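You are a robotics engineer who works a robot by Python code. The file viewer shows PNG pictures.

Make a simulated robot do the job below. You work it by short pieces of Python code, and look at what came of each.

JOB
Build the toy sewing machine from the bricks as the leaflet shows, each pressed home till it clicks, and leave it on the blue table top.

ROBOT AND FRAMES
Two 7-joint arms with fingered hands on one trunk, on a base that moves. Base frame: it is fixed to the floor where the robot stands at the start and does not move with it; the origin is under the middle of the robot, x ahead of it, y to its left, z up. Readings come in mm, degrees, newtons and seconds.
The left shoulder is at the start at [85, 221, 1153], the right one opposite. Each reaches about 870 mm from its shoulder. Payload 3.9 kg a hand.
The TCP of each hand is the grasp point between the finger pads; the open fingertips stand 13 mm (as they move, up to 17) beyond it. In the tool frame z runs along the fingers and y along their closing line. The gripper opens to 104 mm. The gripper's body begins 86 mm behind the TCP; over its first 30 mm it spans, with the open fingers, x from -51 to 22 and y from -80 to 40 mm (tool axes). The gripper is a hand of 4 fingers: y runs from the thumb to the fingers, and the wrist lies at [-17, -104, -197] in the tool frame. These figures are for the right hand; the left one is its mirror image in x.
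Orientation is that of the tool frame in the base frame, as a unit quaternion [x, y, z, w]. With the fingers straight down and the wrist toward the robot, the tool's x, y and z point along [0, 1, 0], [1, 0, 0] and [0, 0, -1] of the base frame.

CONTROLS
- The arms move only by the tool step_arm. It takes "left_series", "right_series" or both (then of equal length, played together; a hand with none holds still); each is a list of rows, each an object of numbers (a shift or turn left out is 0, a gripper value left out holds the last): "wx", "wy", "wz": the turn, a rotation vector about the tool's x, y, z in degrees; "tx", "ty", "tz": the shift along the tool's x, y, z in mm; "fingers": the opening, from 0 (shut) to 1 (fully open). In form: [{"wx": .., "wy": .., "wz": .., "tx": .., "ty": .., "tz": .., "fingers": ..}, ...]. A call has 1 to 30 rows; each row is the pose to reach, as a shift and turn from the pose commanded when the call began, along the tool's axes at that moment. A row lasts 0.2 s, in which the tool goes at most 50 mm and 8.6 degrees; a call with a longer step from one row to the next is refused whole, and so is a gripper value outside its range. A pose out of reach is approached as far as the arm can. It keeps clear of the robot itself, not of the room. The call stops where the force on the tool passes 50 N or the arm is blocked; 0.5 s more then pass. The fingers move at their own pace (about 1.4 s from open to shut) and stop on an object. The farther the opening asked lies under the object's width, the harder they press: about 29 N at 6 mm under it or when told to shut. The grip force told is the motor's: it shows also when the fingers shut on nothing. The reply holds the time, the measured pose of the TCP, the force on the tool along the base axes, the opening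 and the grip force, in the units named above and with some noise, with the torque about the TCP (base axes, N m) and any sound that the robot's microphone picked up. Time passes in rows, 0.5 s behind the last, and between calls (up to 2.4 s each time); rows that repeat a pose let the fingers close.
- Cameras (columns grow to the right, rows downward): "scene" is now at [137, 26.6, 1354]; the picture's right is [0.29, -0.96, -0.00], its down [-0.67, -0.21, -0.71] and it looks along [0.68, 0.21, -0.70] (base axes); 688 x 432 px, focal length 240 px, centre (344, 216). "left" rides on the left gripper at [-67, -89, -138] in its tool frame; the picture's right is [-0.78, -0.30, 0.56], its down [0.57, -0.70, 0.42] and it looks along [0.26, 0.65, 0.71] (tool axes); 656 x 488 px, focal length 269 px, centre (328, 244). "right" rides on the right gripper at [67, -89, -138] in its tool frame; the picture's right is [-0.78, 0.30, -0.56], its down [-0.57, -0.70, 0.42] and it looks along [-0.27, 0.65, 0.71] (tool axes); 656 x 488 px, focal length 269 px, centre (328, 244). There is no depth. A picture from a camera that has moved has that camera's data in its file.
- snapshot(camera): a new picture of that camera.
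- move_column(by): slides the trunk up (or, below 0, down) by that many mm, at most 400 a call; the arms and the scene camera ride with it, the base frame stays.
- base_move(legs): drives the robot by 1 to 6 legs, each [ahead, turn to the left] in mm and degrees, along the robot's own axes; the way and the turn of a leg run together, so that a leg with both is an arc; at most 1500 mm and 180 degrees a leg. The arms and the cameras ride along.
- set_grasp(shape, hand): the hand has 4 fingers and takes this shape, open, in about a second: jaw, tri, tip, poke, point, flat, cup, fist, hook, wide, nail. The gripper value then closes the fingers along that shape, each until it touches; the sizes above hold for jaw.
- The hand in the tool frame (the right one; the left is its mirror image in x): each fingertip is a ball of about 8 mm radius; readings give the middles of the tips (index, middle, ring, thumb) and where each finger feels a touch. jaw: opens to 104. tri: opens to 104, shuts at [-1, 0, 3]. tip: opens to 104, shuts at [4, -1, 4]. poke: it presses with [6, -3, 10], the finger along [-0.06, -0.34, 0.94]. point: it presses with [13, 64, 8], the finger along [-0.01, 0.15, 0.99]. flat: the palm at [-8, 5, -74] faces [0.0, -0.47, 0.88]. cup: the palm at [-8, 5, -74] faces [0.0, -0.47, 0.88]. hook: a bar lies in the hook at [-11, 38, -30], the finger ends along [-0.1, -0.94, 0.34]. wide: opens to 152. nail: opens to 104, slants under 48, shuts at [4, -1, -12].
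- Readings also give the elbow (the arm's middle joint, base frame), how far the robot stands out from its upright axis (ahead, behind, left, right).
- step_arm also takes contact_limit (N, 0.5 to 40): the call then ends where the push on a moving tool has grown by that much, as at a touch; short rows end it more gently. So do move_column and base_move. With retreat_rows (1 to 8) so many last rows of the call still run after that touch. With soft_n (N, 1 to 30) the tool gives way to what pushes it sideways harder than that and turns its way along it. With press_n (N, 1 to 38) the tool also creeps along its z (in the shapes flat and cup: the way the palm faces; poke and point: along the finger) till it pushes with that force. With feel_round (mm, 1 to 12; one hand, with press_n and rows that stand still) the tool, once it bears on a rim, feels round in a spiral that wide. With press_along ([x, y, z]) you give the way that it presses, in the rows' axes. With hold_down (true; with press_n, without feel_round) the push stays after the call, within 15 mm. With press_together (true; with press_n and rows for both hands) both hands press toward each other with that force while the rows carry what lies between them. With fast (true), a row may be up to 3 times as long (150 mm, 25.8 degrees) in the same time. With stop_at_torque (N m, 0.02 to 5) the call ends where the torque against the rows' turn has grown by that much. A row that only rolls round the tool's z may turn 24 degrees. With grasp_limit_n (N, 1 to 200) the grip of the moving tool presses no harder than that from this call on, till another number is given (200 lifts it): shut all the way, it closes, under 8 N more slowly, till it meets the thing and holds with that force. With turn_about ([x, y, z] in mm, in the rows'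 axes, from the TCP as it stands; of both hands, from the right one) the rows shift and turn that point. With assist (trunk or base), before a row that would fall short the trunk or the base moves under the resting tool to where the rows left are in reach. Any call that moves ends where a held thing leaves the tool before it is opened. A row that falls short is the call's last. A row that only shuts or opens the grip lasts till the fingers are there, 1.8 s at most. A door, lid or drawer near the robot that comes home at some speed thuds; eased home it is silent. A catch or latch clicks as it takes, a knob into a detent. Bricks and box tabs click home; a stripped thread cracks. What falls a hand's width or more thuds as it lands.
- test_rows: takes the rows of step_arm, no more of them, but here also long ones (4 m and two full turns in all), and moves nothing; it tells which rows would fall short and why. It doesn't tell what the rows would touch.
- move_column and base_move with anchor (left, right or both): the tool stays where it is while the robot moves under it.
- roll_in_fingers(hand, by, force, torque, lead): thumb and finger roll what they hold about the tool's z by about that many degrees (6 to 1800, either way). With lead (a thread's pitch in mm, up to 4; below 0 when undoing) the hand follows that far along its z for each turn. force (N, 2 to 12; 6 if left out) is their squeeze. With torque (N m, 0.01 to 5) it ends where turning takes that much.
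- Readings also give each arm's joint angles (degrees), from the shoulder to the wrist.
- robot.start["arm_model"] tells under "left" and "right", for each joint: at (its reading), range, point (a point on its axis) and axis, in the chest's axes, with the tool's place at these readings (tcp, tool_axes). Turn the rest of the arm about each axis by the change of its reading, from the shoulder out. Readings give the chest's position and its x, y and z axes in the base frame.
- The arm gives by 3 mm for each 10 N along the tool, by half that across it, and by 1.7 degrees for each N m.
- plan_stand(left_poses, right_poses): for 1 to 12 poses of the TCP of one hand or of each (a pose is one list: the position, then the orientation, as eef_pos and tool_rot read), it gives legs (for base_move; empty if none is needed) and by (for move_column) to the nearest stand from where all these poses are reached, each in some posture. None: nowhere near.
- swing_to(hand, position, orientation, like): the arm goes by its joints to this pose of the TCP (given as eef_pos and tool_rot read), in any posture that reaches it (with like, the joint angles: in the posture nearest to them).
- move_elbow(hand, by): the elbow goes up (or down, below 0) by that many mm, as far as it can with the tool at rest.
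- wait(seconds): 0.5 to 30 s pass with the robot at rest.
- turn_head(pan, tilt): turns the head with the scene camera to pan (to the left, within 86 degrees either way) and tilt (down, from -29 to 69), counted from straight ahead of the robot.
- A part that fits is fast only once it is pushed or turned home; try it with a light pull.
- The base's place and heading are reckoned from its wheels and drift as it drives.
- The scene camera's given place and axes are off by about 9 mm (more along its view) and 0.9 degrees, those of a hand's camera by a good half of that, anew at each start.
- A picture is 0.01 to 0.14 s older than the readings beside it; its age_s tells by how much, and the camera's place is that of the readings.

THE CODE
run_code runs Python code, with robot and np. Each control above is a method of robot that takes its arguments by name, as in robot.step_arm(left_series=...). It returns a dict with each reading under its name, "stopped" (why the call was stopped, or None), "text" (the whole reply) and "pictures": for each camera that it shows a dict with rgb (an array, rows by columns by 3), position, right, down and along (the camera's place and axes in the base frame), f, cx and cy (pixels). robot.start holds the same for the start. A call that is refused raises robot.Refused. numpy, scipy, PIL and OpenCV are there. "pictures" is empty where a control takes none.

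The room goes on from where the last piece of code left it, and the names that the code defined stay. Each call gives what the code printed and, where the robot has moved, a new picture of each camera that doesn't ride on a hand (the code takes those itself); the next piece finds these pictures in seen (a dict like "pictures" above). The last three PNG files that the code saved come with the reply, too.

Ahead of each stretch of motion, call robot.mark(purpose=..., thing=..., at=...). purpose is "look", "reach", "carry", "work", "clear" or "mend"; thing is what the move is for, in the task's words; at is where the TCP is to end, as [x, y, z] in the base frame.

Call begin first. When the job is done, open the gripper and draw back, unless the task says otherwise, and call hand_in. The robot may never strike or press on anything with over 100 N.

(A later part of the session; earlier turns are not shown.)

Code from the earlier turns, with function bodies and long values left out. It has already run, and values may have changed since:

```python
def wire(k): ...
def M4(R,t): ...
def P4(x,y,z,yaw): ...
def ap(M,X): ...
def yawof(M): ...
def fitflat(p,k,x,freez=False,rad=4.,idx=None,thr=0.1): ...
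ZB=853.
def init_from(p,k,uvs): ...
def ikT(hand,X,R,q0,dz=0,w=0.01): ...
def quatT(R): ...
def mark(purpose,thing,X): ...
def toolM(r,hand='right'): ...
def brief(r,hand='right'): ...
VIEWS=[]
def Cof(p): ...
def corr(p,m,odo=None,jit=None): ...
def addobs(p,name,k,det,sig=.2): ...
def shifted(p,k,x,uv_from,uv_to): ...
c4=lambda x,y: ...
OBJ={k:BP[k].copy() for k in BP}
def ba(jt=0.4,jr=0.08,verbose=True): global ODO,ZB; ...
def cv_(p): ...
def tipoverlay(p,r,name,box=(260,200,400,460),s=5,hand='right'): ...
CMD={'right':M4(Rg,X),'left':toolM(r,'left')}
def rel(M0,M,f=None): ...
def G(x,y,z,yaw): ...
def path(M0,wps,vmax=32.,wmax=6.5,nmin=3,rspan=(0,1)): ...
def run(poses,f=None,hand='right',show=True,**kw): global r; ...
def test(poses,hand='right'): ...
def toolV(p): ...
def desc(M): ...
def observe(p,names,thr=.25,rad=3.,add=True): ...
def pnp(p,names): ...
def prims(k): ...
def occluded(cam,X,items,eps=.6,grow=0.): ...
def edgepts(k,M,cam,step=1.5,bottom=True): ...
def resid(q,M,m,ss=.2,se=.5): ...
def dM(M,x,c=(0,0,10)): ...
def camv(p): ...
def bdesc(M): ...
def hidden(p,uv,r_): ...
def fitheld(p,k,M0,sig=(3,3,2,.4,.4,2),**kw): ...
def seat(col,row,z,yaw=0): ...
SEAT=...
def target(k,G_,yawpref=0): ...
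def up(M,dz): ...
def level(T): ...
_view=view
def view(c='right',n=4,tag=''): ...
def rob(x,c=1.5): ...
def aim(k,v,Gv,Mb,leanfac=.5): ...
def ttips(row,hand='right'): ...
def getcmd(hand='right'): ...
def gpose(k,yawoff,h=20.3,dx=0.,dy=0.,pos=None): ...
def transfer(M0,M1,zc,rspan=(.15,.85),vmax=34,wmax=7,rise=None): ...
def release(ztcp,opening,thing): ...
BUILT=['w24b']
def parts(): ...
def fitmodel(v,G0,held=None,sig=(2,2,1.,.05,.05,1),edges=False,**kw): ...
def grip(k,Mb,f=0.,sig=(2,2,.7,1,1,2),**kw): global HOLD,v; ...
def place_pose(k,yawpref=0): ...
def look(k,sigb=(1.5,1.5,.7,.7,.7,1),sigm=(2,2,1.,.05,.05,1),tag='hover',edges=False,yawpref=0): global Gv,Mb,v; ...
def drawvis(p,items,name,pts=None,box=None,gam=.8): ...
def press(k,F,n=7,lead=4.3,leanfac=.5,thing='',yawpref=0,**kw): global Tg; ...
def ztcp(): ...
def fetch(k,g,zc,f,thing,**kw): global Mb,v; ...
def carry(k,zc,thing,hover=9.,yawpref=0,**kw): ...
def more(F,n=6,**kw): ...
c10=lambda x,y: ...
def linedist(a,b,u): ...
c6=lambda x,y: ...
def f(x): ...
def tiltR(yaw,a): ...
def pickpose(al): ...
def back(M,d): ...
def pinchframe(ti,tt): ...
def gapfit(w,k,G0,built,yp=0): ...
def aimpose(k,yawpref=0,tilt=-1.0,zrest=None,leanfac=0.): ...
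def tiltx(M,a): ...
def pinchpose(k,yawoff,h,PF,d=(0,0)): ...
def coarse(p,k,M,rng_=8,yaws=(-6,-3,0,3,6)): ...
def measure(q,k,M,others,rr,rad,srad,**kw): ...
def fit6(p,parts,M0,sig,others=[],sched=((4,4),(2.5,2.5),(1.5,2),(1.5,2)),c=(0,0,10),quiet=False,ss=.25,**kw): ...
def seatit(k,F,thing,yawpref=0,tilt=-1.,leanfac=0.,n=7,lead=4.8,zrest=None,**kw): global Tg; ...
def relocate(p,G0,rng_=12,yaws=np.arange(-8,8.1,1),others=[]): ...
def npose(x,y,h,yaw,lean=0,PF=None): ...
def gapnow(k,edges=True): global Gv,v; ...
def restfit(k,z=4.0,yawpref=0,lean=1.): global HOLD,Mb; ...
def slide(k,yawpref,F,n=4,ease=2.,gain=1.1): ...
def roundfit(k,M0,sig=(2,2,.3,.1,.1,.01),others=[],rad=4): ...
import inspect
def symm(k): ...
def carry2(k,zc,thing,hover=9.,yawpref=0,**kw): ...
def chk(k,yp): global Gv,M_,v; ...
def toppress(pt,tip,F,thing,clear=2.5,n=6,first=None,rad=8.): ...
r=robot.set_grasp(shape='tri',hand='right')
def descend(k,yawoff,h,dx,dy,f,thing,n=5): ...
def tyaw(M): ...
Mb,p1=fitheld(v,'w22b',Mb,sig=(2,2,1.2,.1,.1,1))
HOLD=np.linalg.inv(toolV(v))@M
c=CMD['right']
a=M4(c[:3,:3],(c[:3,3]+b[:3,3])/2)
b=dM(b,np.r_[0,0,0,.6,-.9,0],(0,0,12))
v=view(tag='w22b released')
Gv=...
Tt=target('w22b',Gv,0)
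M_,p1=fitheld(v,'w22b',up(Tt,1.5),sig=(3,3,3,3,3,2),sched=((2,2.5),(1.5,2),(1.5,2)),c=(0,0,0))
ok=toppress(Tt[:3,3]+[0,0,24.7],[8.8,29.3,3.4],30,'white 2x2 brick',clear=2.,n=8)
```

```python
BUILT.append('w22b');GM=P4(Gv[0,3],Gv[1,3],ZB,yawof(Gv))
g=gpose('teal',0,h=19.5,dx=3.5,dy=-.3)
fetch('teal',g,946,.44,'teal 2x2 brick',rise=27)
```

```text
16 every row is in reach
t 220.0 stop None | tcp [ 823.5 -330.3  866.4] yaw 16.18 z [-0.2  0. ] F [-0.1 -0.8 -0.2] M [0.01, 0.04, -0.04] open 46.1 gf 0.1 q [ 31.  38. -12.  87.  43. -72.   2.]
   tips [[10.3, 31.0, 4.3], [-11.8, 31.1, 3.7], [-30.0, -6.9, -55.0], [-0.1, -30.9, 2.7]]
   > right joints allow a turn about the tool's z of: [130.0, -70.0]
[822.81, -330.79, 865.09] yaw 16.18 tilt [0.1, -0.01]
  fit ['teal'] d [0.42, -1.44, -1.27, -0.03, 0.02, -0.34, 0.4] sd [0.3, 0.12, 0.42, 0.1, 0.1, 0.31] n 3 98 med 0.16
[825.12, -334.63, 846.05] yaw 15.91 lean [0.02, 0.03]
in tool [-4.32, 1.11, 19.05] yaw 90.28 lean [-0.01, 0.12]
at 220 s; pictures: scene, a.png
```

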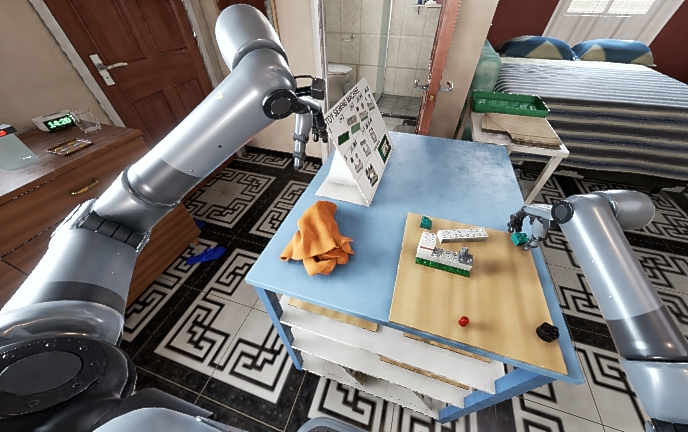

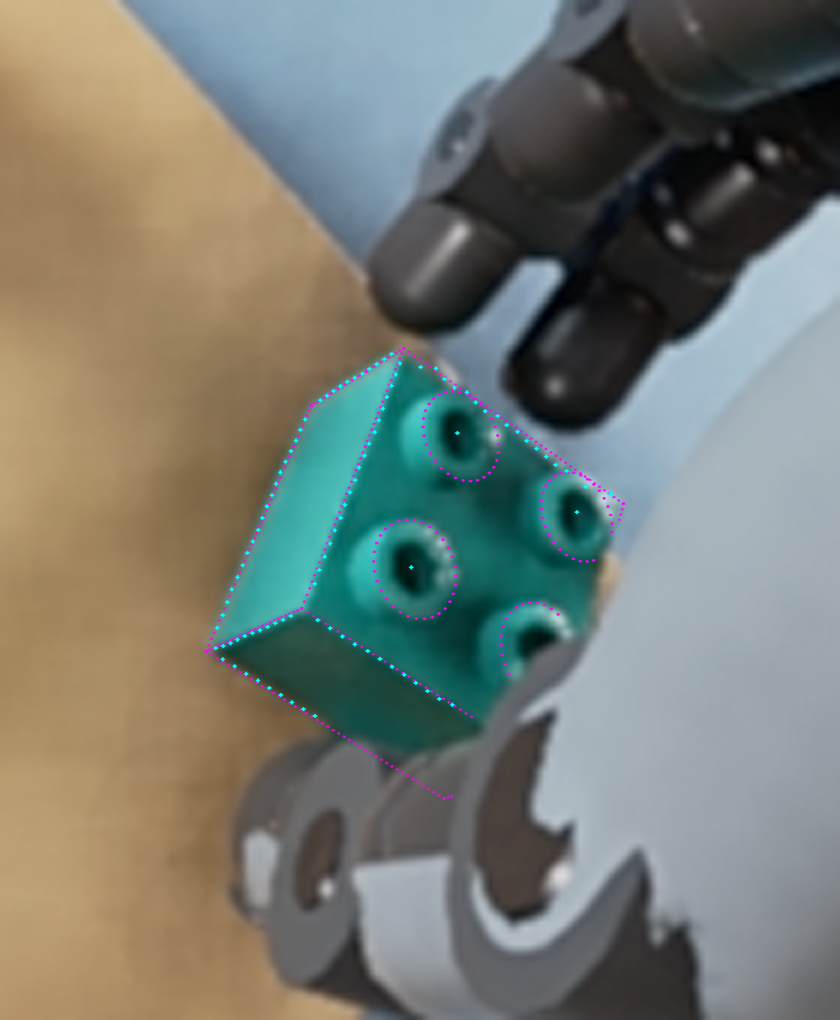

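```python
g=CMD['right']@M4(np.eye(3),[-.9,.7,0]);run([g,g],[.44,0.])
v=view(tag='grip teal');M,p1=fitheld(v,'teal',Mb,sig=(2,2,1,.5,.5,2));HOLD=np.linalg.inv(toolV(v))@M;print('in tool',bdesc(HOLD))
drawvis(v,[('teal',M)],'b.png',p1,box=(260,215,400,385))
print(desc(place_pose('teal',0)))
```

```text
t 221.5 stop None | tcp [ 823.6 -330.1  866.7] yaw 16.18 z [-0.1  0.1] F [-0.9 -0.1 -0.4] M [0.0, 0.0, -0.02] open 28.1 gf 29.0 q [ 31.  38. -12.  87.  44. -72.   2.]
   tips [[9.3, 20.0, 4.0], [-11.0, 21.3, 2.9], [-30.6, -6.8, -54.4], [-0.5, -22.2, 2.1]]
   > right_touch: [[9.5, 16.3, 4.0], [-10.6, 15.8, 2.6], -, [0.3, -15.9, 1.9]]
   > right joints allow a turn about the tool's z of: [130.0, -70.0]
  fit ['teal'] d [-0.6, 1.34, -0.92, -0.41, 0.5, -0.43, 0.36] sd [0.43, 0.15, 0.57, 0.35, 0.37, 0.36] n 3 87 med 0.21
in tool [-3.94, 0.99, 21.26] yaw 90.62 lean [0.11, 0.66]
[694.32, -175.87, 919.77] yaw -0.68 tilt [0.0, 0.0]
at 221 s; pictures: scene, b.png
```

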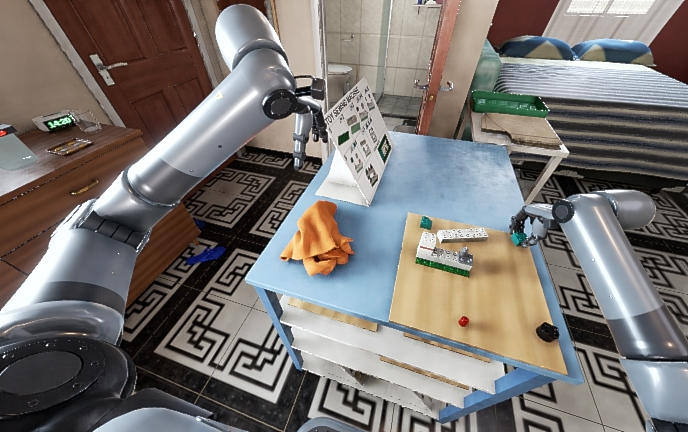

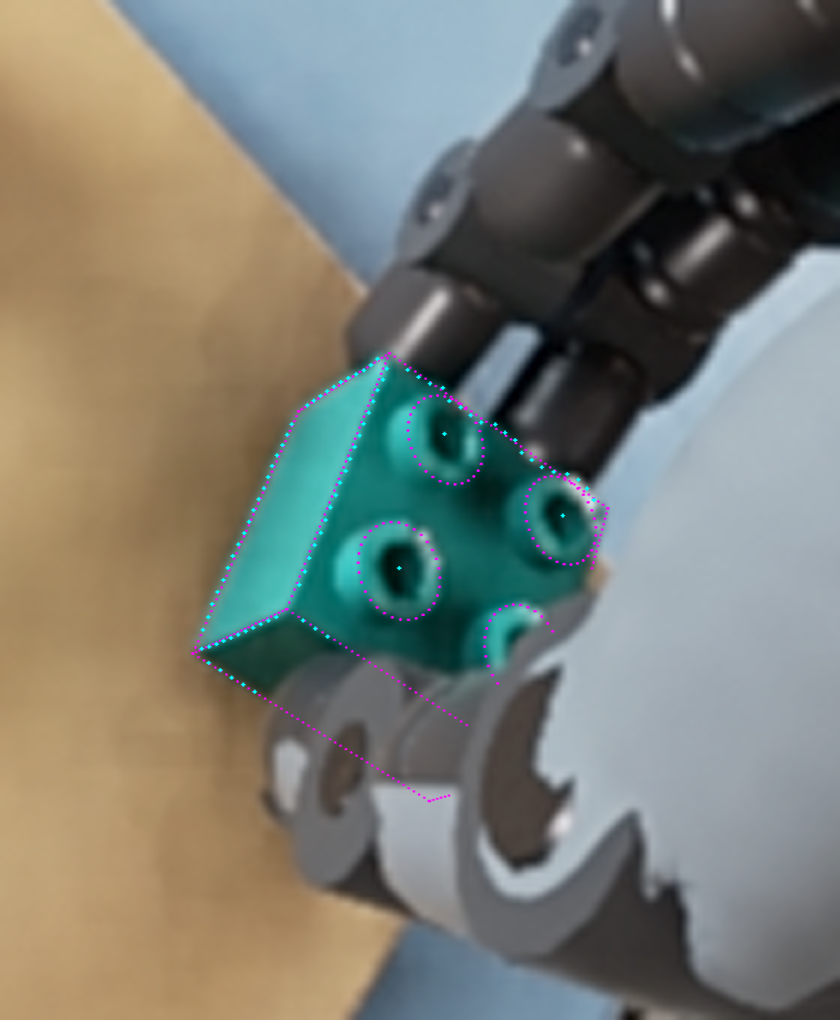

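```python
cam_t=ap(np.linalg.inv(toolV(v)),cv_(v)['position']);d=HOLD[:3,3]-cam_t;HOLD[:3,3]+=d*(20.1-HOLD[2,3])/d[2];print(bdesc(HOLD))
carry('teal',938,'teal 2x2 brick',hover=7.5,yawpref=0)
```

```text
[-3.4, 0.37, 20.1] yaw 90.62 lean [0.11, 0.66]
hover [694.94, -176.42, 926.12] yaw -0.68 tilt [0.0, 0.0]
11 every row is in reach [[824, -331, 879], [824, -331, 898], [823, -328, 919], [805, -308, 937], [786, -285, 938], [765, -260, 938], [744, -235, 938], [725, -212, 938], [707, -190, 937], [695, -177, 934], [695, -176, 926]]
t 224.1 stop None | tcp [ 695.3 -177.2  924.6] yaw -0.84 z [-0.  -0.2] F [-0.6  0.1  0.4] M [0.02, 0.02, 0.02] open 24.4 gf 28.8 q [ 24.  32. -26. 124.  19. -98.  44.]
   tips [[9.3, 20.0, 4.0], [-10.3, 21.2, 4.2], [-30.4, -5.1, -63.9], [-0.5, -21.7, 1.8]]
   > right_touch: [[8.8, 15.4, 3.3], [-10.6, 16.0, 3.3], -, [-0.7, -16.3, 2.2]]
   > right joints allow a turn about the tool's z of: [30.0, -230.0]
[694.71, -176.79, 925.6] yaw -1.00 tilt [0.07, -0.33] | [694.94, -176.42, 926.12] yaw -0.68 tilt [0.0, 0.0]
  fit ['teal'] d [0.88, -0.76, -0.6, -0.25, 0.68, 0.91, 0.33] sd [0.32, 0.23, 0.47, 0.41, 0.49, 0.32] n 3 83 med 0.27
  fit ['green', 'w24b', 'w24a'] d [2.15, -0.18, 0.66, -0.0, -0.0, -0.75, 0.3] sd [0.08, 0.05, 0.18, 0.05, 0.05, 0.07] n 20 0 med 0.4
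model [698.75, -131.98, 847.98] yaw 87.95 lean [-0.0, 0.0]
brick in seat frame [-1.18, -1.2, 5.75] yaw 1.33 lean [1.25, 0.73]
at 224 s; pictures: scene, a.png
```

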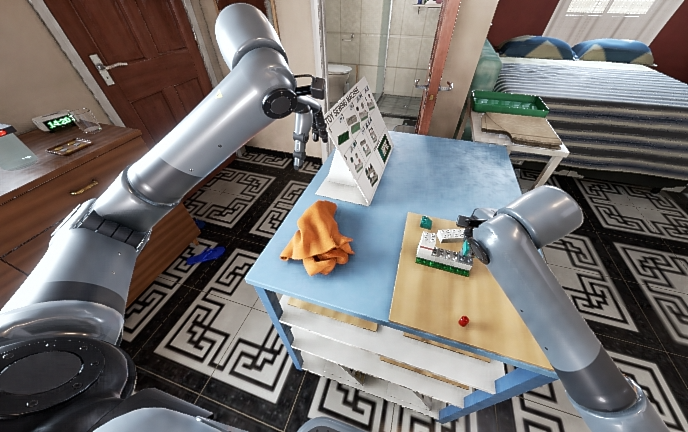

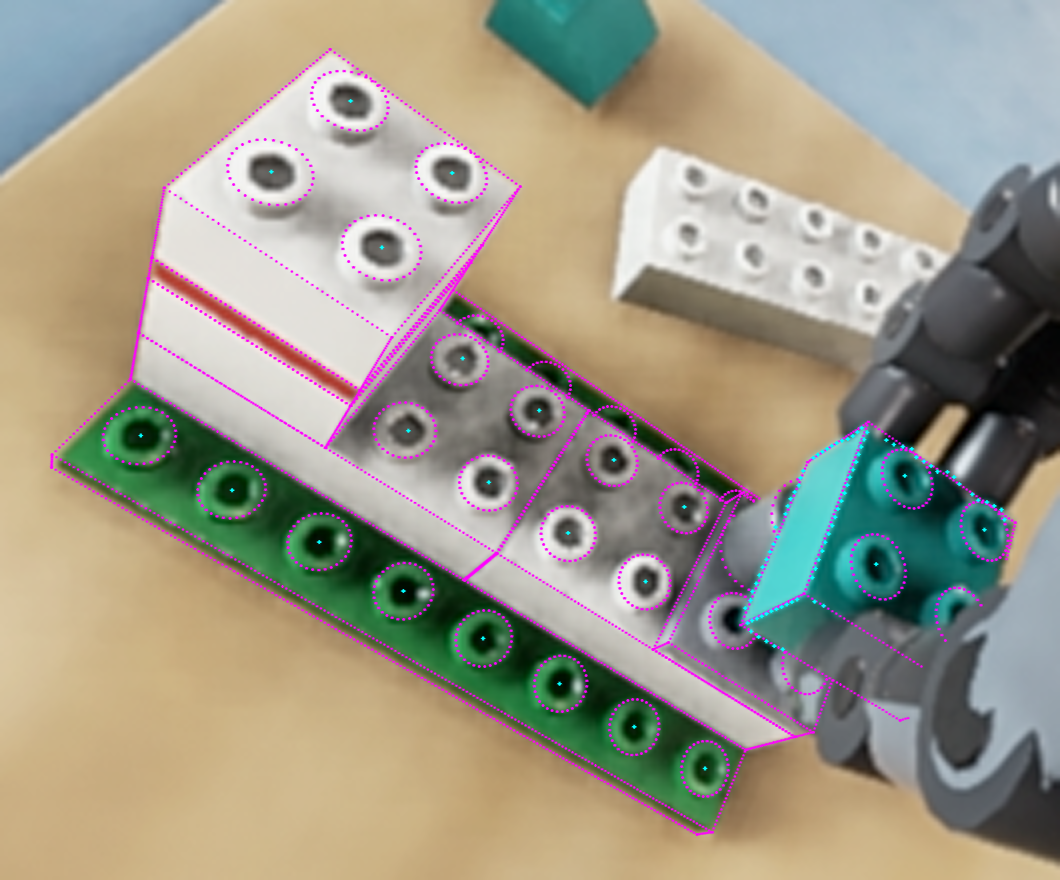

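```python
ok=seatit('teal',12,'teal 2x2 brick',yawpref=0,tilt=-.5,zrest=6.0,n=7);print(ok)
def chk2(k,yp=0,edges=False,box=(240,250,390,390)):
    global v,Gv,M_,Tt
    v=view(n=6,tag=k+' pressed');print(desc(toolV(v)))
    Gv,p2=fit6(v,parts(),P4(Gv[0,3],Gv[1,3],ZB,yawof(Gv)),(2,2,1.5,.05,.05,1.),others=[(k,Gv@SEAT[k])],c=SEAT[k][:3,3],useedges=edges,sched=((3.5,3.5),(2,2.5),(1.5,2)));print('model',bdesc(Gv))
    Tt=target(k,Gv,yp)
    M_,p1=fitheld(v,k,up(Tt,1.5),sig=(3,3,3,3,3,2),sched=((3,3),(2,2.5),(1.5,2),(1.5,2)),c=(0,0,0));print('in seat',bdesc(np.linalg.inv(Tt)@M_),'world off',np.round(M_[:3,3]-Tt[:3,3],2),'in tool',bdesc(np.linalg.inv(toolV(v))@M_))
    drawvis(v,[(k,Tt)]+[(a,Gv@m) for a,m in parts()],'a.png',p1,box=box)
chk2('teal')
```

```text
aim [696.59, -175.37, 920.13] yaw -2.02 tilt [-0.5, 0.0]
t 226.2 stop None | tcp [ 696.3 -175.3  920.1] yaw -1.99 z [ 0.1 -0.1] F [-0.2 -0.7 11.5] M [-0.02, -0.04, -0.01] open 24.4 gf 28.9 q [ 24.  32. -26. 123.  18. -97.  45.]
   tips [[9.3, 20.0, 4.0], [-11.0, 20.1, 2.7], [-29.8, -3.6, -65.3], [0.3, -21.8, 2.3]]
   > right_touch: [[8.8, 16.7, 3.6], [-10.4, 14.9, 3.2], -, [-0.9, -16.0, 1.6]]
   > right joints allow a turn about the tool's z of: [30.0, -230.0]
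cmd [696.7, -175.3, 914.63] yaw -2.03 tilt [-0.51, 0.02]
False
[696.8, -175.72, 921.3] yaw -2.06 tilt [0.14, -0.15]
  fit ['green', 'w24b', 'w24a'] d [0.06, -0.52, 0.56, 0.02, 0.01, -0.13, 0.3] sd [0.11, 0.04, 0.17, 0.05, 0.05, 0.08] n 20 0 med 0.42
model [698.91, -132.49, 847.9] yaw 87.82 lean [0.01, -0.02]
  fit ['teal'] d [1.01, 0.35, 0.08, -1.41, 0.84, -0.9, 0.42] sd [0.57, 0.36, 0.77, 0.45, 0.61, 0.34] n 3 86 med 0.31
in seat [0.99, 0.39, 1.59] yaw -0.91 lean [0.8, 1.44] world off [1.  0.3 1.6] in tool [-4.3, 1.41, 20.65] yaw 91.04 lean [1.26, 0.96]
at 226 s; pictures: scene, a.png
```

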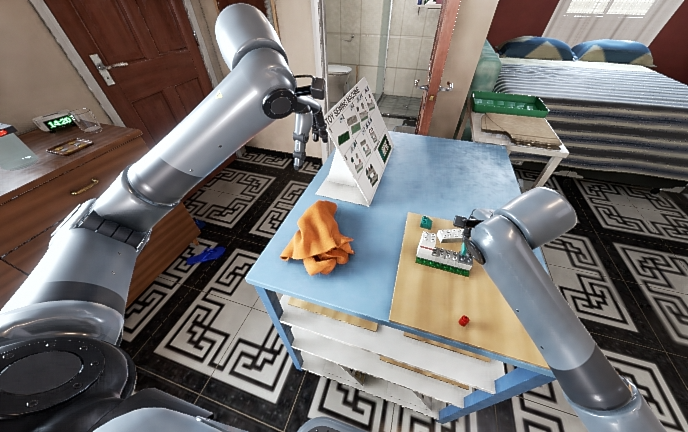

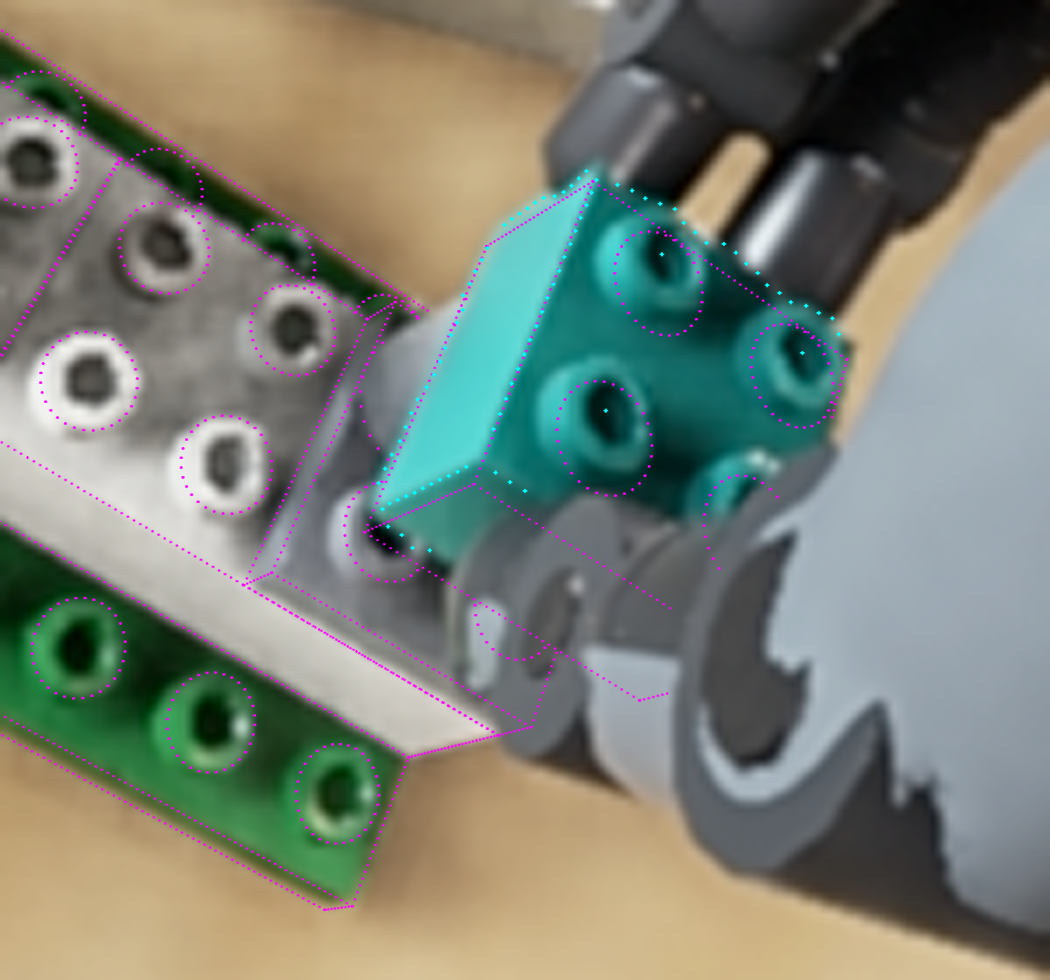

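```python
pc=ap(np.linalg.inv(toolV(v)),ap(Gv@SEAT['needle'],[0,0,21]))
c=CMD['right'];g=dM(c,np.r_[-.4,-.1,0,0.3,0,0.6],pc);print(desc(g))
run([g]*6,press_n=18);CMD['right']=getcmd();print(desc(CMD['right']),'click' in r['text'])
chk2('teal')
```

```text
[696.33, -175.59, 914.61] yaw -1.43 tilt [-0.52, 0.32]
t 227.6 stop None | tcp [ 696.2 -175.3  921.2] yaw -1.57 z [0.4 0.4] F [-0.  -1.5 17.3] M [-0.0, -0.07, 0.0] open 24.7 gf 29.0 q [ 24.  32. -26. 123.  18. -96.  45.]
   tips [[9.1, 19.6, 4.4], [-11.0, 20.1, 2.7], [-29.8, -3.6, -65.3], [0.3, -21.8, 2.3]]
   > right_touch: [[9.6, 16.7, 3.6], [-10.5, 14.5, 2.8], -, [-0.2, -16.0, 2.5]]
   > right joints allow a turn about the tool's z of: [30.0, -230.0]
[696.22, -175.62, 909.81] yaw -1.43 tilt [-0.51, 0.3] False
[696.84, -174.54, 920.18] yaw -1.63 tilt [0.53, 0.44]
  fit ['green', 'w24b', 'w24a'] d [0.11, 1.22, 0.12, 0.02, 0.01, 0.03, 0.3] sd [0.11, 0.04, 0.18, 0.05, 0.05, 0.07] n 20 0 med 0.46
model [698.99, -131.25, 847.46] yaw 87.84 lean [0.01, -0.02]
  fit ['teal'] d [1.23, 0.3, -0.28, -1.38, -0.15, -0.77, 0.46] sd [0.55, 0.33, 0.7, 0.45, 0.62, 0.34] n 3 86 med 0.3
in seat [1.22, 0.34, 1.22] yaw -0.76 lean [-0.2, 1.37] world off [1.2 0.3 1.2] in tool [-4.51, 1.52, 20.29] yaw 91.30 lean [1.81, 0.34]
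at 228 s; pictures: scene, a.png
```

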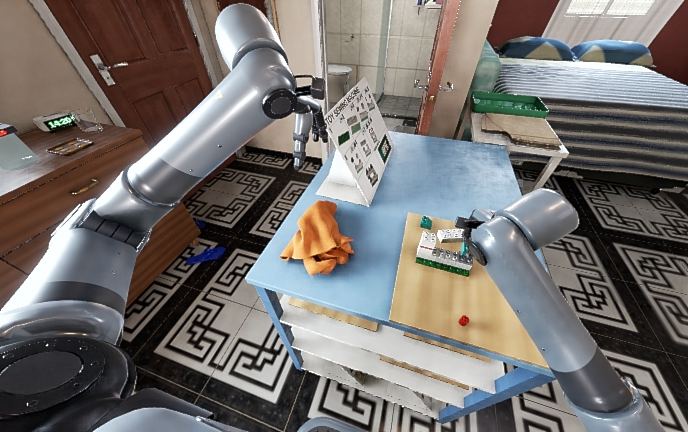

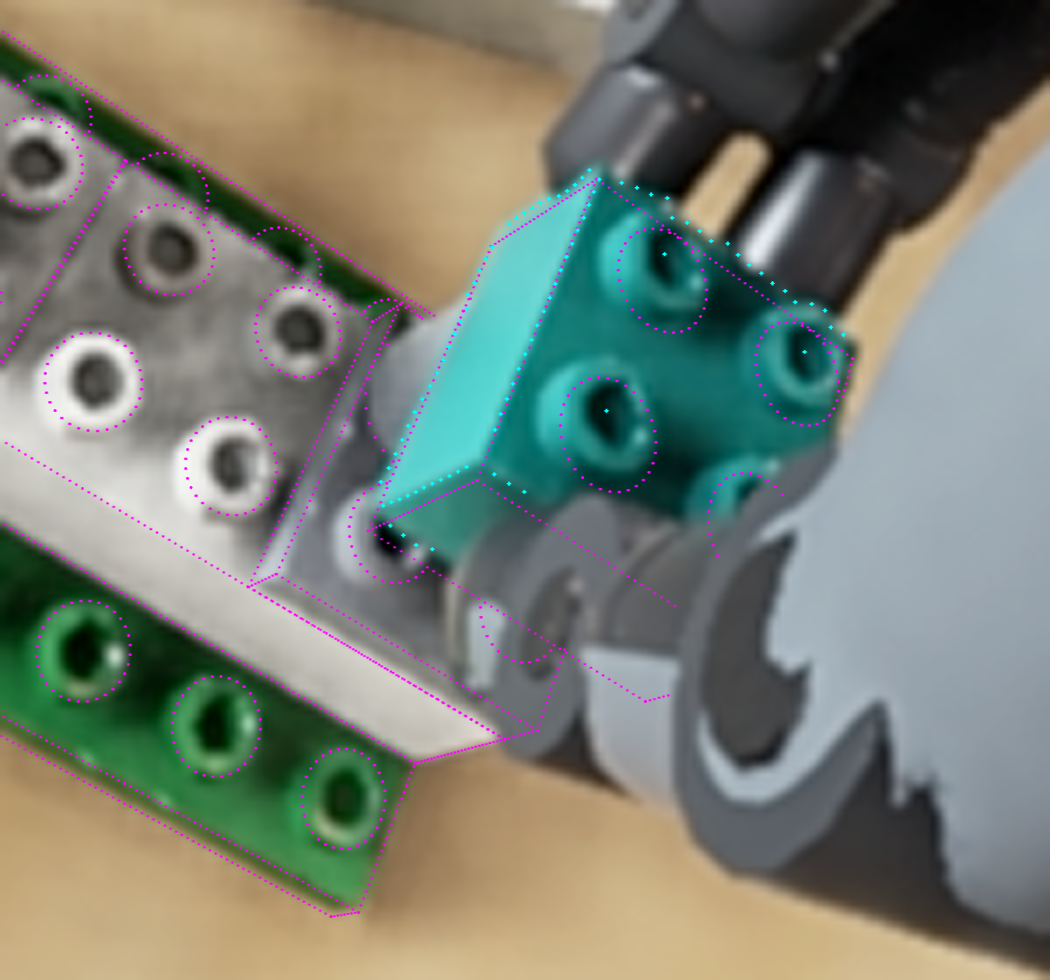

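```python
c=CMD['right'];c2=up(c,10.)
g=dM(c2,np.r_[-1.3,-.5,0,0.3,0,0.2],pc);print(desc(g))
run([dM(up(c,6),np.r_[-.2,-.1,0,0,0,0],pc),g,g]);chk2('teal')
```

```text
[694.93, -176.25, 919.79] yaw -1.23 tilt [-0.51, 0.6]
t 228.4 stop None | tcp [ 695.1 -174.7  921.5] yaw -1.57 z [-0.2  0.5] F [ 0.7 -0.1  3.1] M [-0.04, -0.08, 0.01] open 24.4 gf 28.9 q [ 24.  32. -25. 123.  18. -97.  44.]
   tips [[9.0, 20.9, 4.2], [-11.0, 20.1, 2.7], [-29.8, -3.6, -65.3], [0.3, -21.8, 2.3]]
   > right_touch: [[8.7, 15.7, 3.9], [-11.8, 15.2, 2.4], -, [-0.2, -16.1, 2.6]]
   > right joints allow a turn about the tool's z of: [30.0, -230.0]
[695.68, -175.9, 920.66] yaw -1.53 tilt [-0.21, 0.27]
  fit ['green', 'w24b', 'w24a'] d [-1.23, -0.91, -0.27, -0.01, -0.0, -0.29, 0.3] sd [0.11, 0.04, 0.17, 0.05, 0.05, 0.07] n 20 0 med 0.44
model [697.99, -132.17, 847.04] yaw 87.56 lean [-0.0, 0.01]
  fit ['teal'] d [0.98, 0.3, -0.15, -0.12, 1.18, -0.43, 0.41] sd [0.52, 0.33, 0.7, 0.47, 0.61, 0.32] n 3 86 med 0.28
in seat [0.97, 0.34, 1.35] yaw -0.43 lean [1.17, 0.16] world off [1.  0.3 1.4] in tool [-3.98, 1.43, 21.03] yaw 91.36 lean [0.42, 0.95]
at 228 s; pictures: scene, a.png
```

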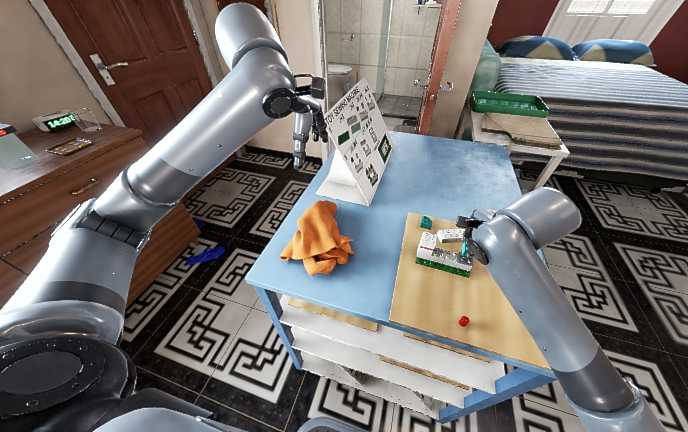

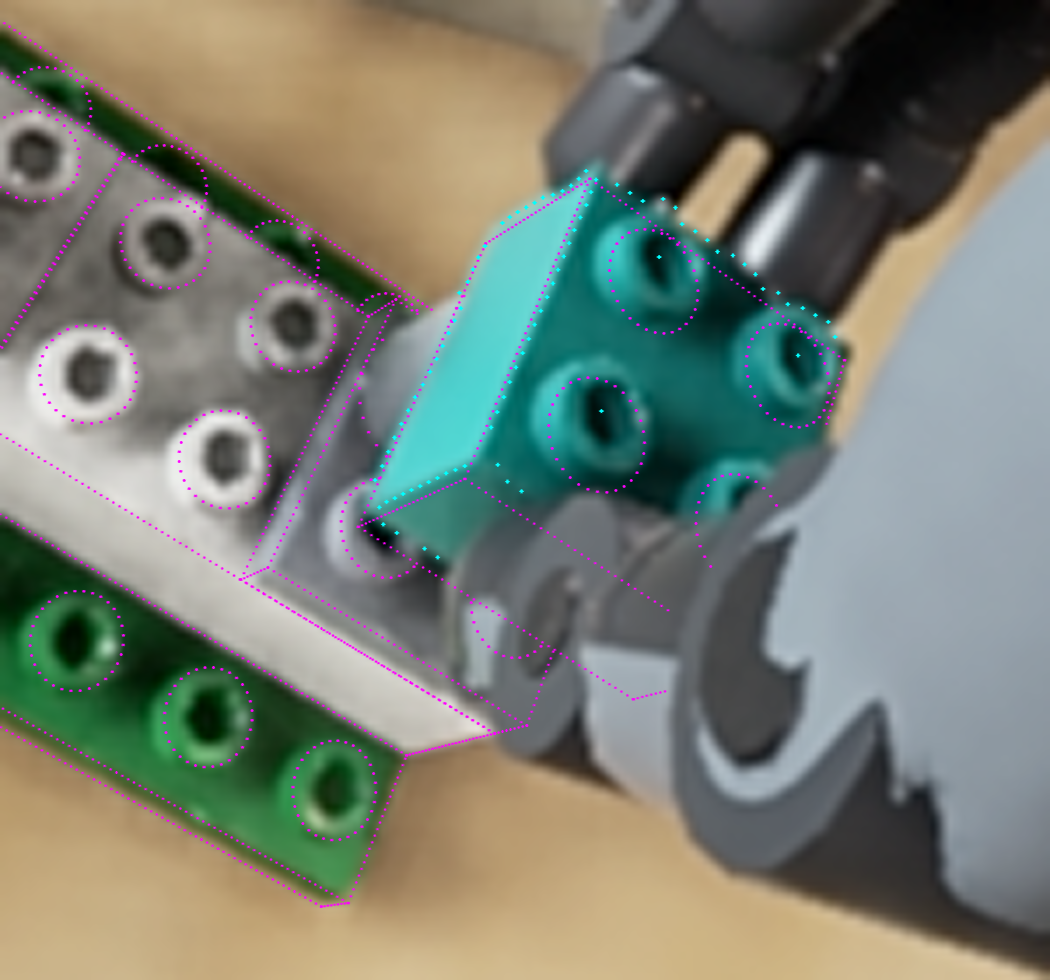

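```python
vs=[p for p in VIEWS if p['tag'] in('hover teal','teal pressed','needle top press')];print([p['tag'] for p in vs])
vh=vs[1]
Gh,_=fit6(vh,parts(),GM,(3,3,1.5,.3,.3,1.),others=[('teal',toolV(vh)@HOLD)],c=SEAT['teal'][:3,3],useedges=True,sched=((3.5,3.5),(2,2.5),(1.5,2)));print(bdesc(Gh))
Mh,_=fitheld(vh,'teal',toolV(vh)@HOLD,sig=(2,2,1,1,1,2));print('hover teal in seat',bdesc(np.linalg.inv(target('teal',Gh,0))@Mh))
drawvis(vh,[('teal',Mh)]+[(a,Gh@m) for a,m in parts()],'a.png',box=(270,265,350,345))
G3,_=fit6(v,parts(),Gv,(3,3,1.5,.3,.3,1.),others=[('teal',M_)],c=SEAT['teal'][:3,3],useedges=True,sched=((3.5,3.5),(2,2.5),(1.5,2)));print(bdesc(G3),'teal in seat',bdesc(np.linalg.inv(target('teal',G3,0))@M_))
G4,_=fit6(v,parts(),Gv,(3,3,1.5,1,1,1.),others=[('teal',M_)],c=SEAT['teal'][:3,3],useedges=False,sched=((3.5,3.5),(2,2.5),(1.5,2)));print(bdesc(G4),'teal in seat',bdesc(np.linalg.inv(target('teal',G4,0))@M_))
drawvis(v,[('teal',M_)]+[(a,G3@m) for a,m in parts()],'b.png',box=(270,265,350,345))
```

```text
['needle top press', 'hover teal', 'teal pressed', 'teal pressed', 'teal pressed']
  fit ['green', 'w24b', 'w24a'] d [2.3, -1.19, -1.1, 0.72, -0.38, 0.68, 0.09] sd [0.09, 0.04, 0.16, 0.1, 0.09, 0.06] n 12 723 med 0.68
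[698.67, -132.34, 846.84] yaw 89.38 lean [-0.38, -0.73]
  fit ['teal'] d [1.06, -0.9, -0.91, -0.32, 0.75, 0.97, 0.36] sd [0.37, 0.26, 0.55, 0.45, 0.55, 0.34] n 3 85 med 0.28
hover teal in seat [-1.78, -0.21, 7.21] yaw -0.05 lean [1.7, 1.5]
  fit ['green', 'w24b', 'w24a'] d [0.53, -0.07, -0.49, -0.38, 0.31, -0.05, 0.3] sd [0.08, 0.03, 0.12, 0.08, 0.06, 0.05] n 20 815 med 0.31
[698.29, -132.59, 846.22] yaw 87.50 lean [0.31, 0.4] teal in seat [0.42, 0.37, 1.85] yaw -0.37 lean [0.88, -0.23]
  fit ['green', 'w24b', 'w24a'] d [0.01, 0.02, -0.03, -0.09, 0.03, -0.05, 0.3] sd [0.17, 0.05, 0.21, 0.12, 0.16, 0.1] n 20 0 med 0.44
[698.02, -132.24, 846.93] yaw 87.50 lean [0.03, 0.11] teal in seat [0.96, 0.32, 1.38] yaw -0.38 lean [1.14, 0.07]
at 228 s; pictures: a.png, b.png
```

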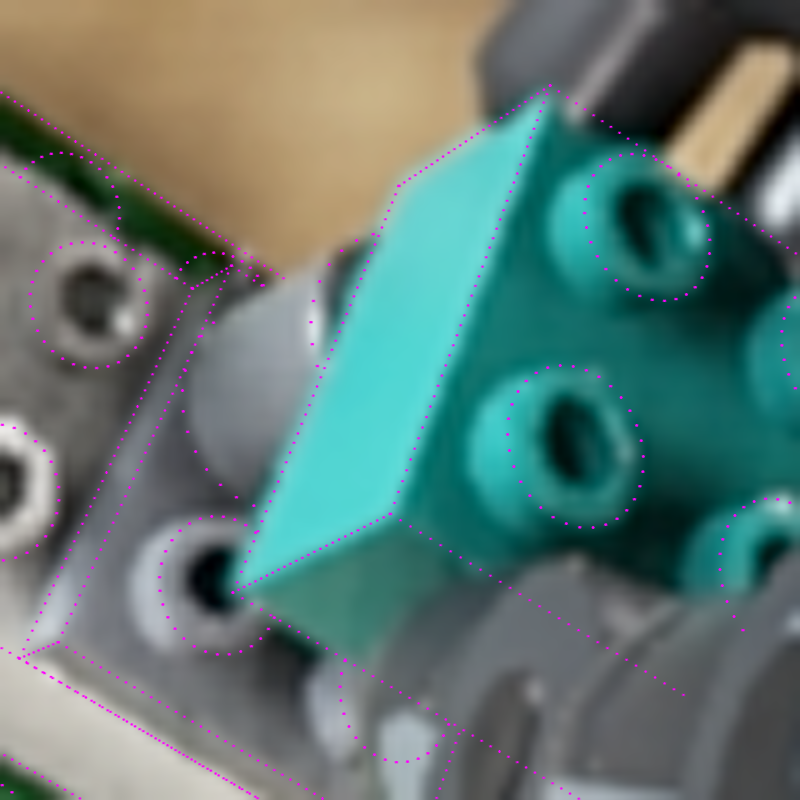

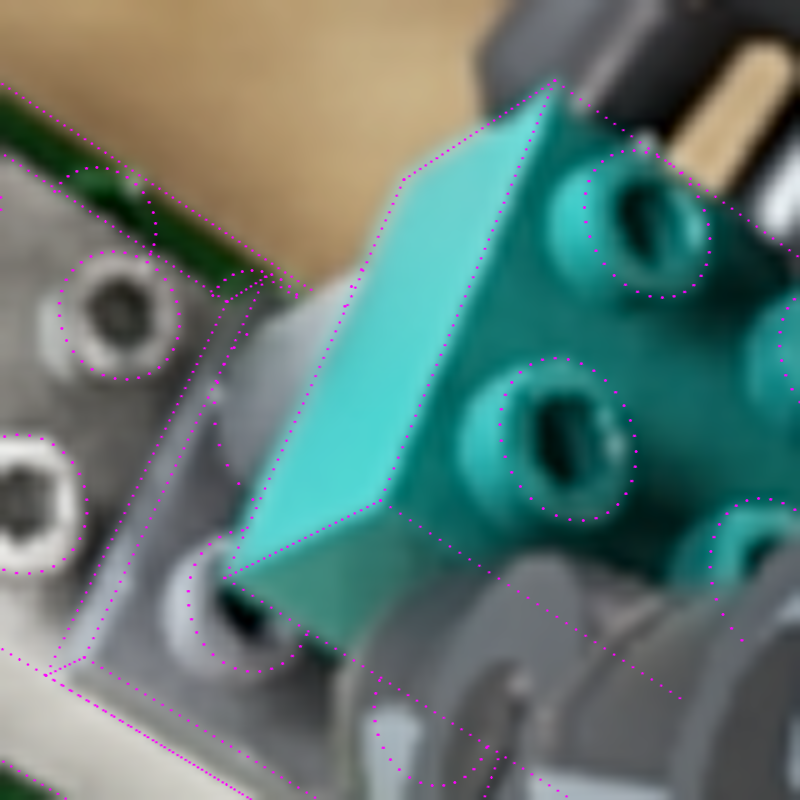

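```python
c=CMD['right'];g=dM(c,np.r_[0,0,0,-.3,0.3,0.2],pc);print(desc(g))
run([g]*9,press_n=23);CMD['right']=getcmd();print(desc(CMD['right']),'click' in r['text'])
chk2('teal',edges=True)
```

```text
[695.05, -176.18, 919.85] yaw -1.04 tilt [-0.81, 0.29]
t 230.4 stop None | tcp [ 695.9 -176.4  918.4] yaw -1.09 z [0.7 0.5] F [-0.4 -2.  22.9] M [-0.02, -0.19, -0.02] open 25.5 gf 28.7 q [ 23.  32. -26. 123.  18. -96.  44.]
   tips [[8.8, 20.0, 2.5], [-11.0, 20.1, 2.7], [-29.8, -3.6, -65.3], [0.0, -22.7, 1.7]]
   > right_touch: [[9.3, 15.3, 3.9], [-10.9, 15.2, 3.1], -, [-0.7, -16.6, 1.2]]
   > right joints allow a turn about the tool's z of: [30.0, -230.0]
[694.82, -176.32, 905.23] yaw -1.02 tilt [-0.82, 0.31] False
[695.25, -175.62, 917.71] yaw -1.18 tilt [0.64, 0.41]
  fit ['green', 'w24b', 'w24a'] d [0.3, 0.86, -1.02, -0.07, 0.09, -0.09, 0.3] sd [0.06, 0.03, 0.11, 0.04, 0.04, 0.04] n 20 865 med 0.39
model [698.29, -131.38, 846.24] yaw 87.47 lean [0.09, 0.07]
  fit ['teal'] d [0.48, -0.06, -0.36, 2.1, -1.97, 0.51, 0.41] sd [0.5, 0.31, 0.62, 0.47, 0.58, 0.35] n 3 87 med 0.25
in seat [0.48, -0.04, 1.14] yaw 0.48 lean [-1.86, -2.19] world off [ 0.5 -0.1  1.1] in tool [-3.81, 1.34, 19.06] yaw 90.86 lean [-1.66, -1.2]
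at 230 s; pictures: scene, a.png
```

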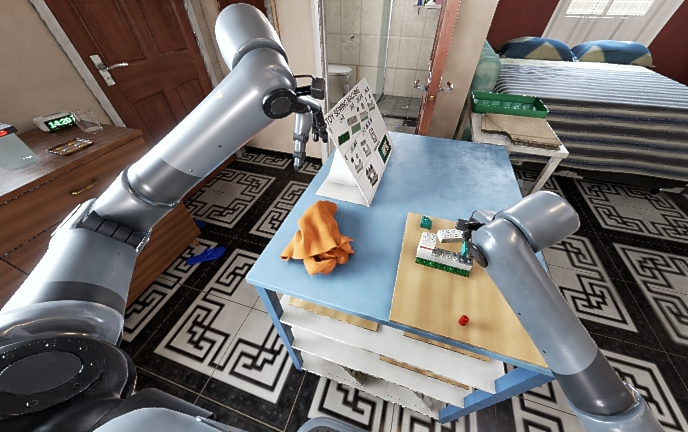

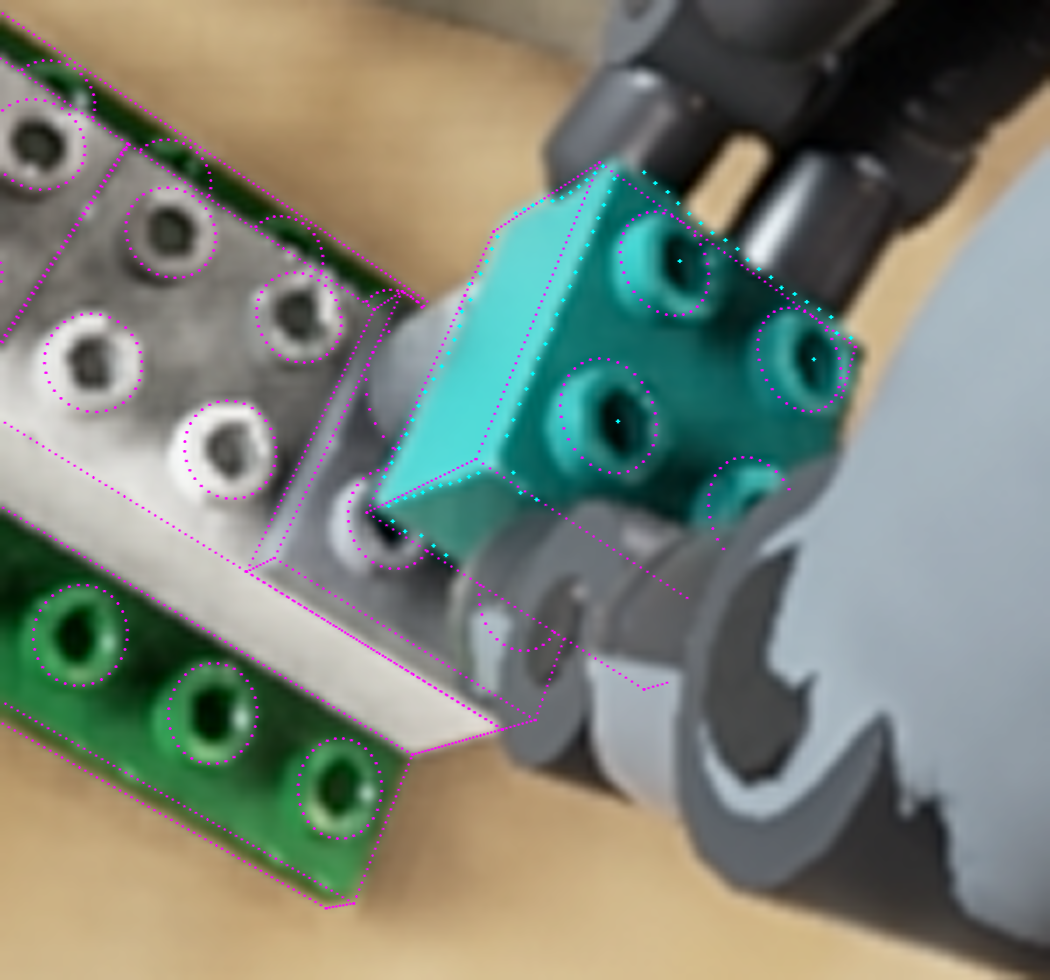

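```python
c=CMD['right'];pc=ap(np.linalg.inv(toolV(v)),ap(Gv@SEAT['needle'],[0,0,21]))
ps=[dM(c,np.r_[0,0.3*s,0,-3.0*s,2.8*s,-.2*s],pc) for s in (.2,.4,.6,.8,1,1,1)]
run(ps,press_n=24,press_along=(c[:3,:3].T@[0,0,-1.]).round(4).tolist());CMD['right']=getcmd();print(desc(CMD['right']),'click' in r['text'])
chk2('teal',edges=True)
```

```text
t 232.0 stop None | tcp [ 695.8 -175.3  913.1] yaw -1.29 z [-2.6 -2.7] F [-1.  -1.7 17.7] M [-0.03, -0.03, -0.03] open 25.6 gf 28.9 q [  26.   32.  -28.  120.   18. -100.   44.]
   tips [[9.3, 18.7, 3.1], [-11.8, 19.0, 2.7], [-29.8, -3.6, -65.3], [-0.6, -22.1, 2.5]]
   > right_touch: [[9.0, 15.3, 4.0], [-10.6, 13.8, 3.7], -, [-1.3, -16.5, 2.0]]
   > right joints allow a turn about the tool's z of: [30.0, -230.0]
   > heard: click
[695.82, -174.9, 903.2] yaw -1.35 tilt [-3.63, -2.68] True
[695.51, -174.53, 913.41] yaw -1.30 tilt [-2.56, -2.76]
  fit ['green', 'w24b', 'w24a'] d [-1.65, 1.15, -0.48, 0.01, 0.06, -0.02, 0.36] sd [0.06, 0.03, 0.11, 0.04, 0.04, 0.04] n 20 859 med 0.36
model [696.6, -130.22, 846.84] yaw 87.45 lean [0.06, -0.01]
  fit ['teal'] d [0.7, -1.18, -3.24, 0.09, -0.02, 0.19, 0.44] sd [0.47, 0.35, 0.64, 0.48, 0.6, 0.34] n 3 83 med 0.23
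in seat [0.75, -1.15, -1.74] yaw 0.19 lean [-0.01, -0.09] world off [ 0.7 -1.2 -1.7] in tool [-3.99, 0.56, 17.32] yaw 91.18 lean [-2.91, -2.45]
at 232 s; pictures: scene, a.png
```

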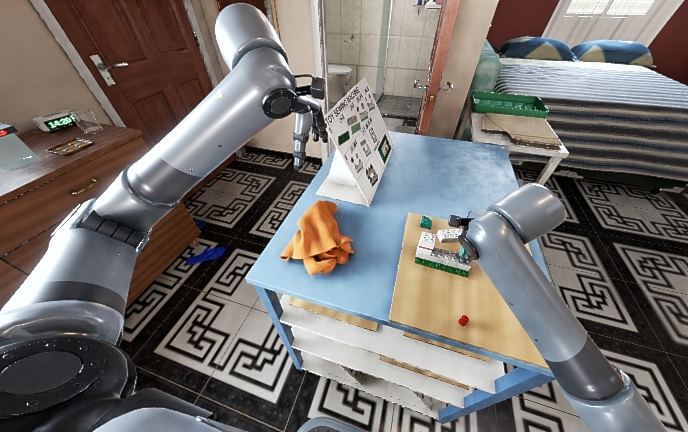

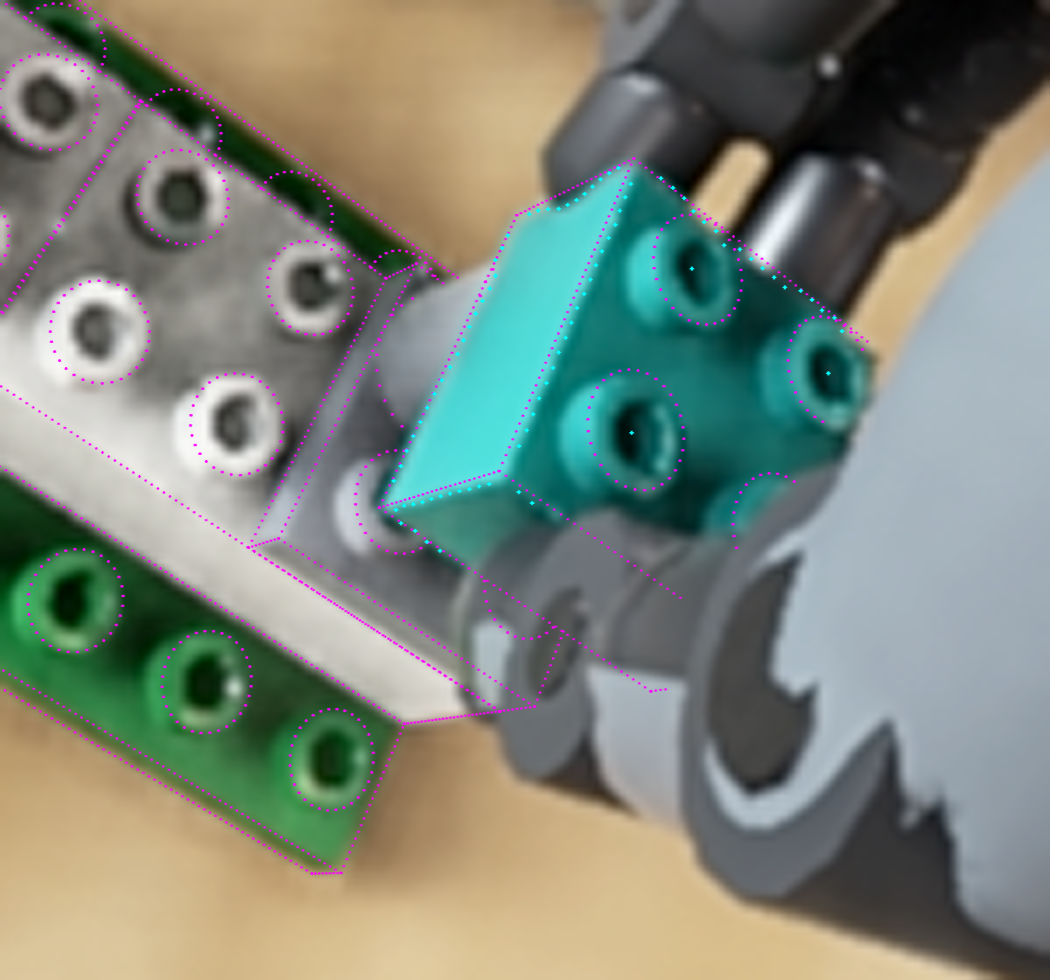

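```python
c=CMD['right'];b=up(c,10.3);b=dM(b,np.r_[0,0,0,0,-.8,0],pc);print(desc(b))
mark('clear','teal 2x2 brick',b[:3,3]);run([up(c,5.5),b,b],[0,0,.44])
v=view(tag='teal released')
Gv,p2=fit6(v,parts()+[('teal',SEAT['teal'])],P4(Gv[0,3],Gv[1,3],ZB,yawof(Gv)),(2,2,1.5,.05,.05,1.),c=SEAT['teal'][:3,3],useedges=False,sched=((3.5,3.5),(2,2.5),(1.5,2)));print('model',bdesc(Gv))
BUILT.append('teal');GM=P4(Gv[0,3],Gv[1,3],ZB,yawof(Gv))
Mw,p1=fitheld(v,'w28',P4(*OBJ['w28']),sig=(3,3,1,.1,.1,1));print(bdesc(Mw))
drawvis(v,[(a,Gv@m) for a,m in parts()]+[('w28',Mw)],'a.png',box=(120,170,420,400))
```

```text
[695.55, -174.9, 913.39] yaw -1.35 tilt [-2.83, -2.68]
t 233.9 stop None | tcp [ 696.  -175.   913.2] yaw -1.39 z [-2.9 -2.6] F [ 0.3  0.  -0.4] M [0.02, -0.03, 0.0] open 45.8 gf 0.1 q [  26.   32.  -28.  121.   18. -100.   44.]
   tips [[9.4, 30.0, 4.1], [-10.8, 30.0, 3.3], [-29.9, -7.4, -55.1], [-0.9, -32.0, 2.9]]
   > right joints allow a turn about the tool's z of: [30.0, -230.0]
  fit ['green', 'w24b', 'w24a'] d [-0.16, 0.93, -0.36, 0.0, 0.03, -0.09, 0.3] sd [0.09, 0.04, 0.13, 0.04, 0.04, 0.06] n 23 0 med 0.34
model [696.49, -129.29, 846.96] yaw 87.36 lean [0.03, -0.0]
  fit ['w28'] d [0.94, 0.13, -1.05, -0.03, 0.01, 0.23, 0.19] sd [0.3, 0.12, 0.36, 0.09, 0.1, 0.11] n 9 260 med 0.27
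[793.36, -182.01, 846.27] yaw 110.78 lean [0.01, 0.03]
at 234 s; pictures: scene, a.png
```

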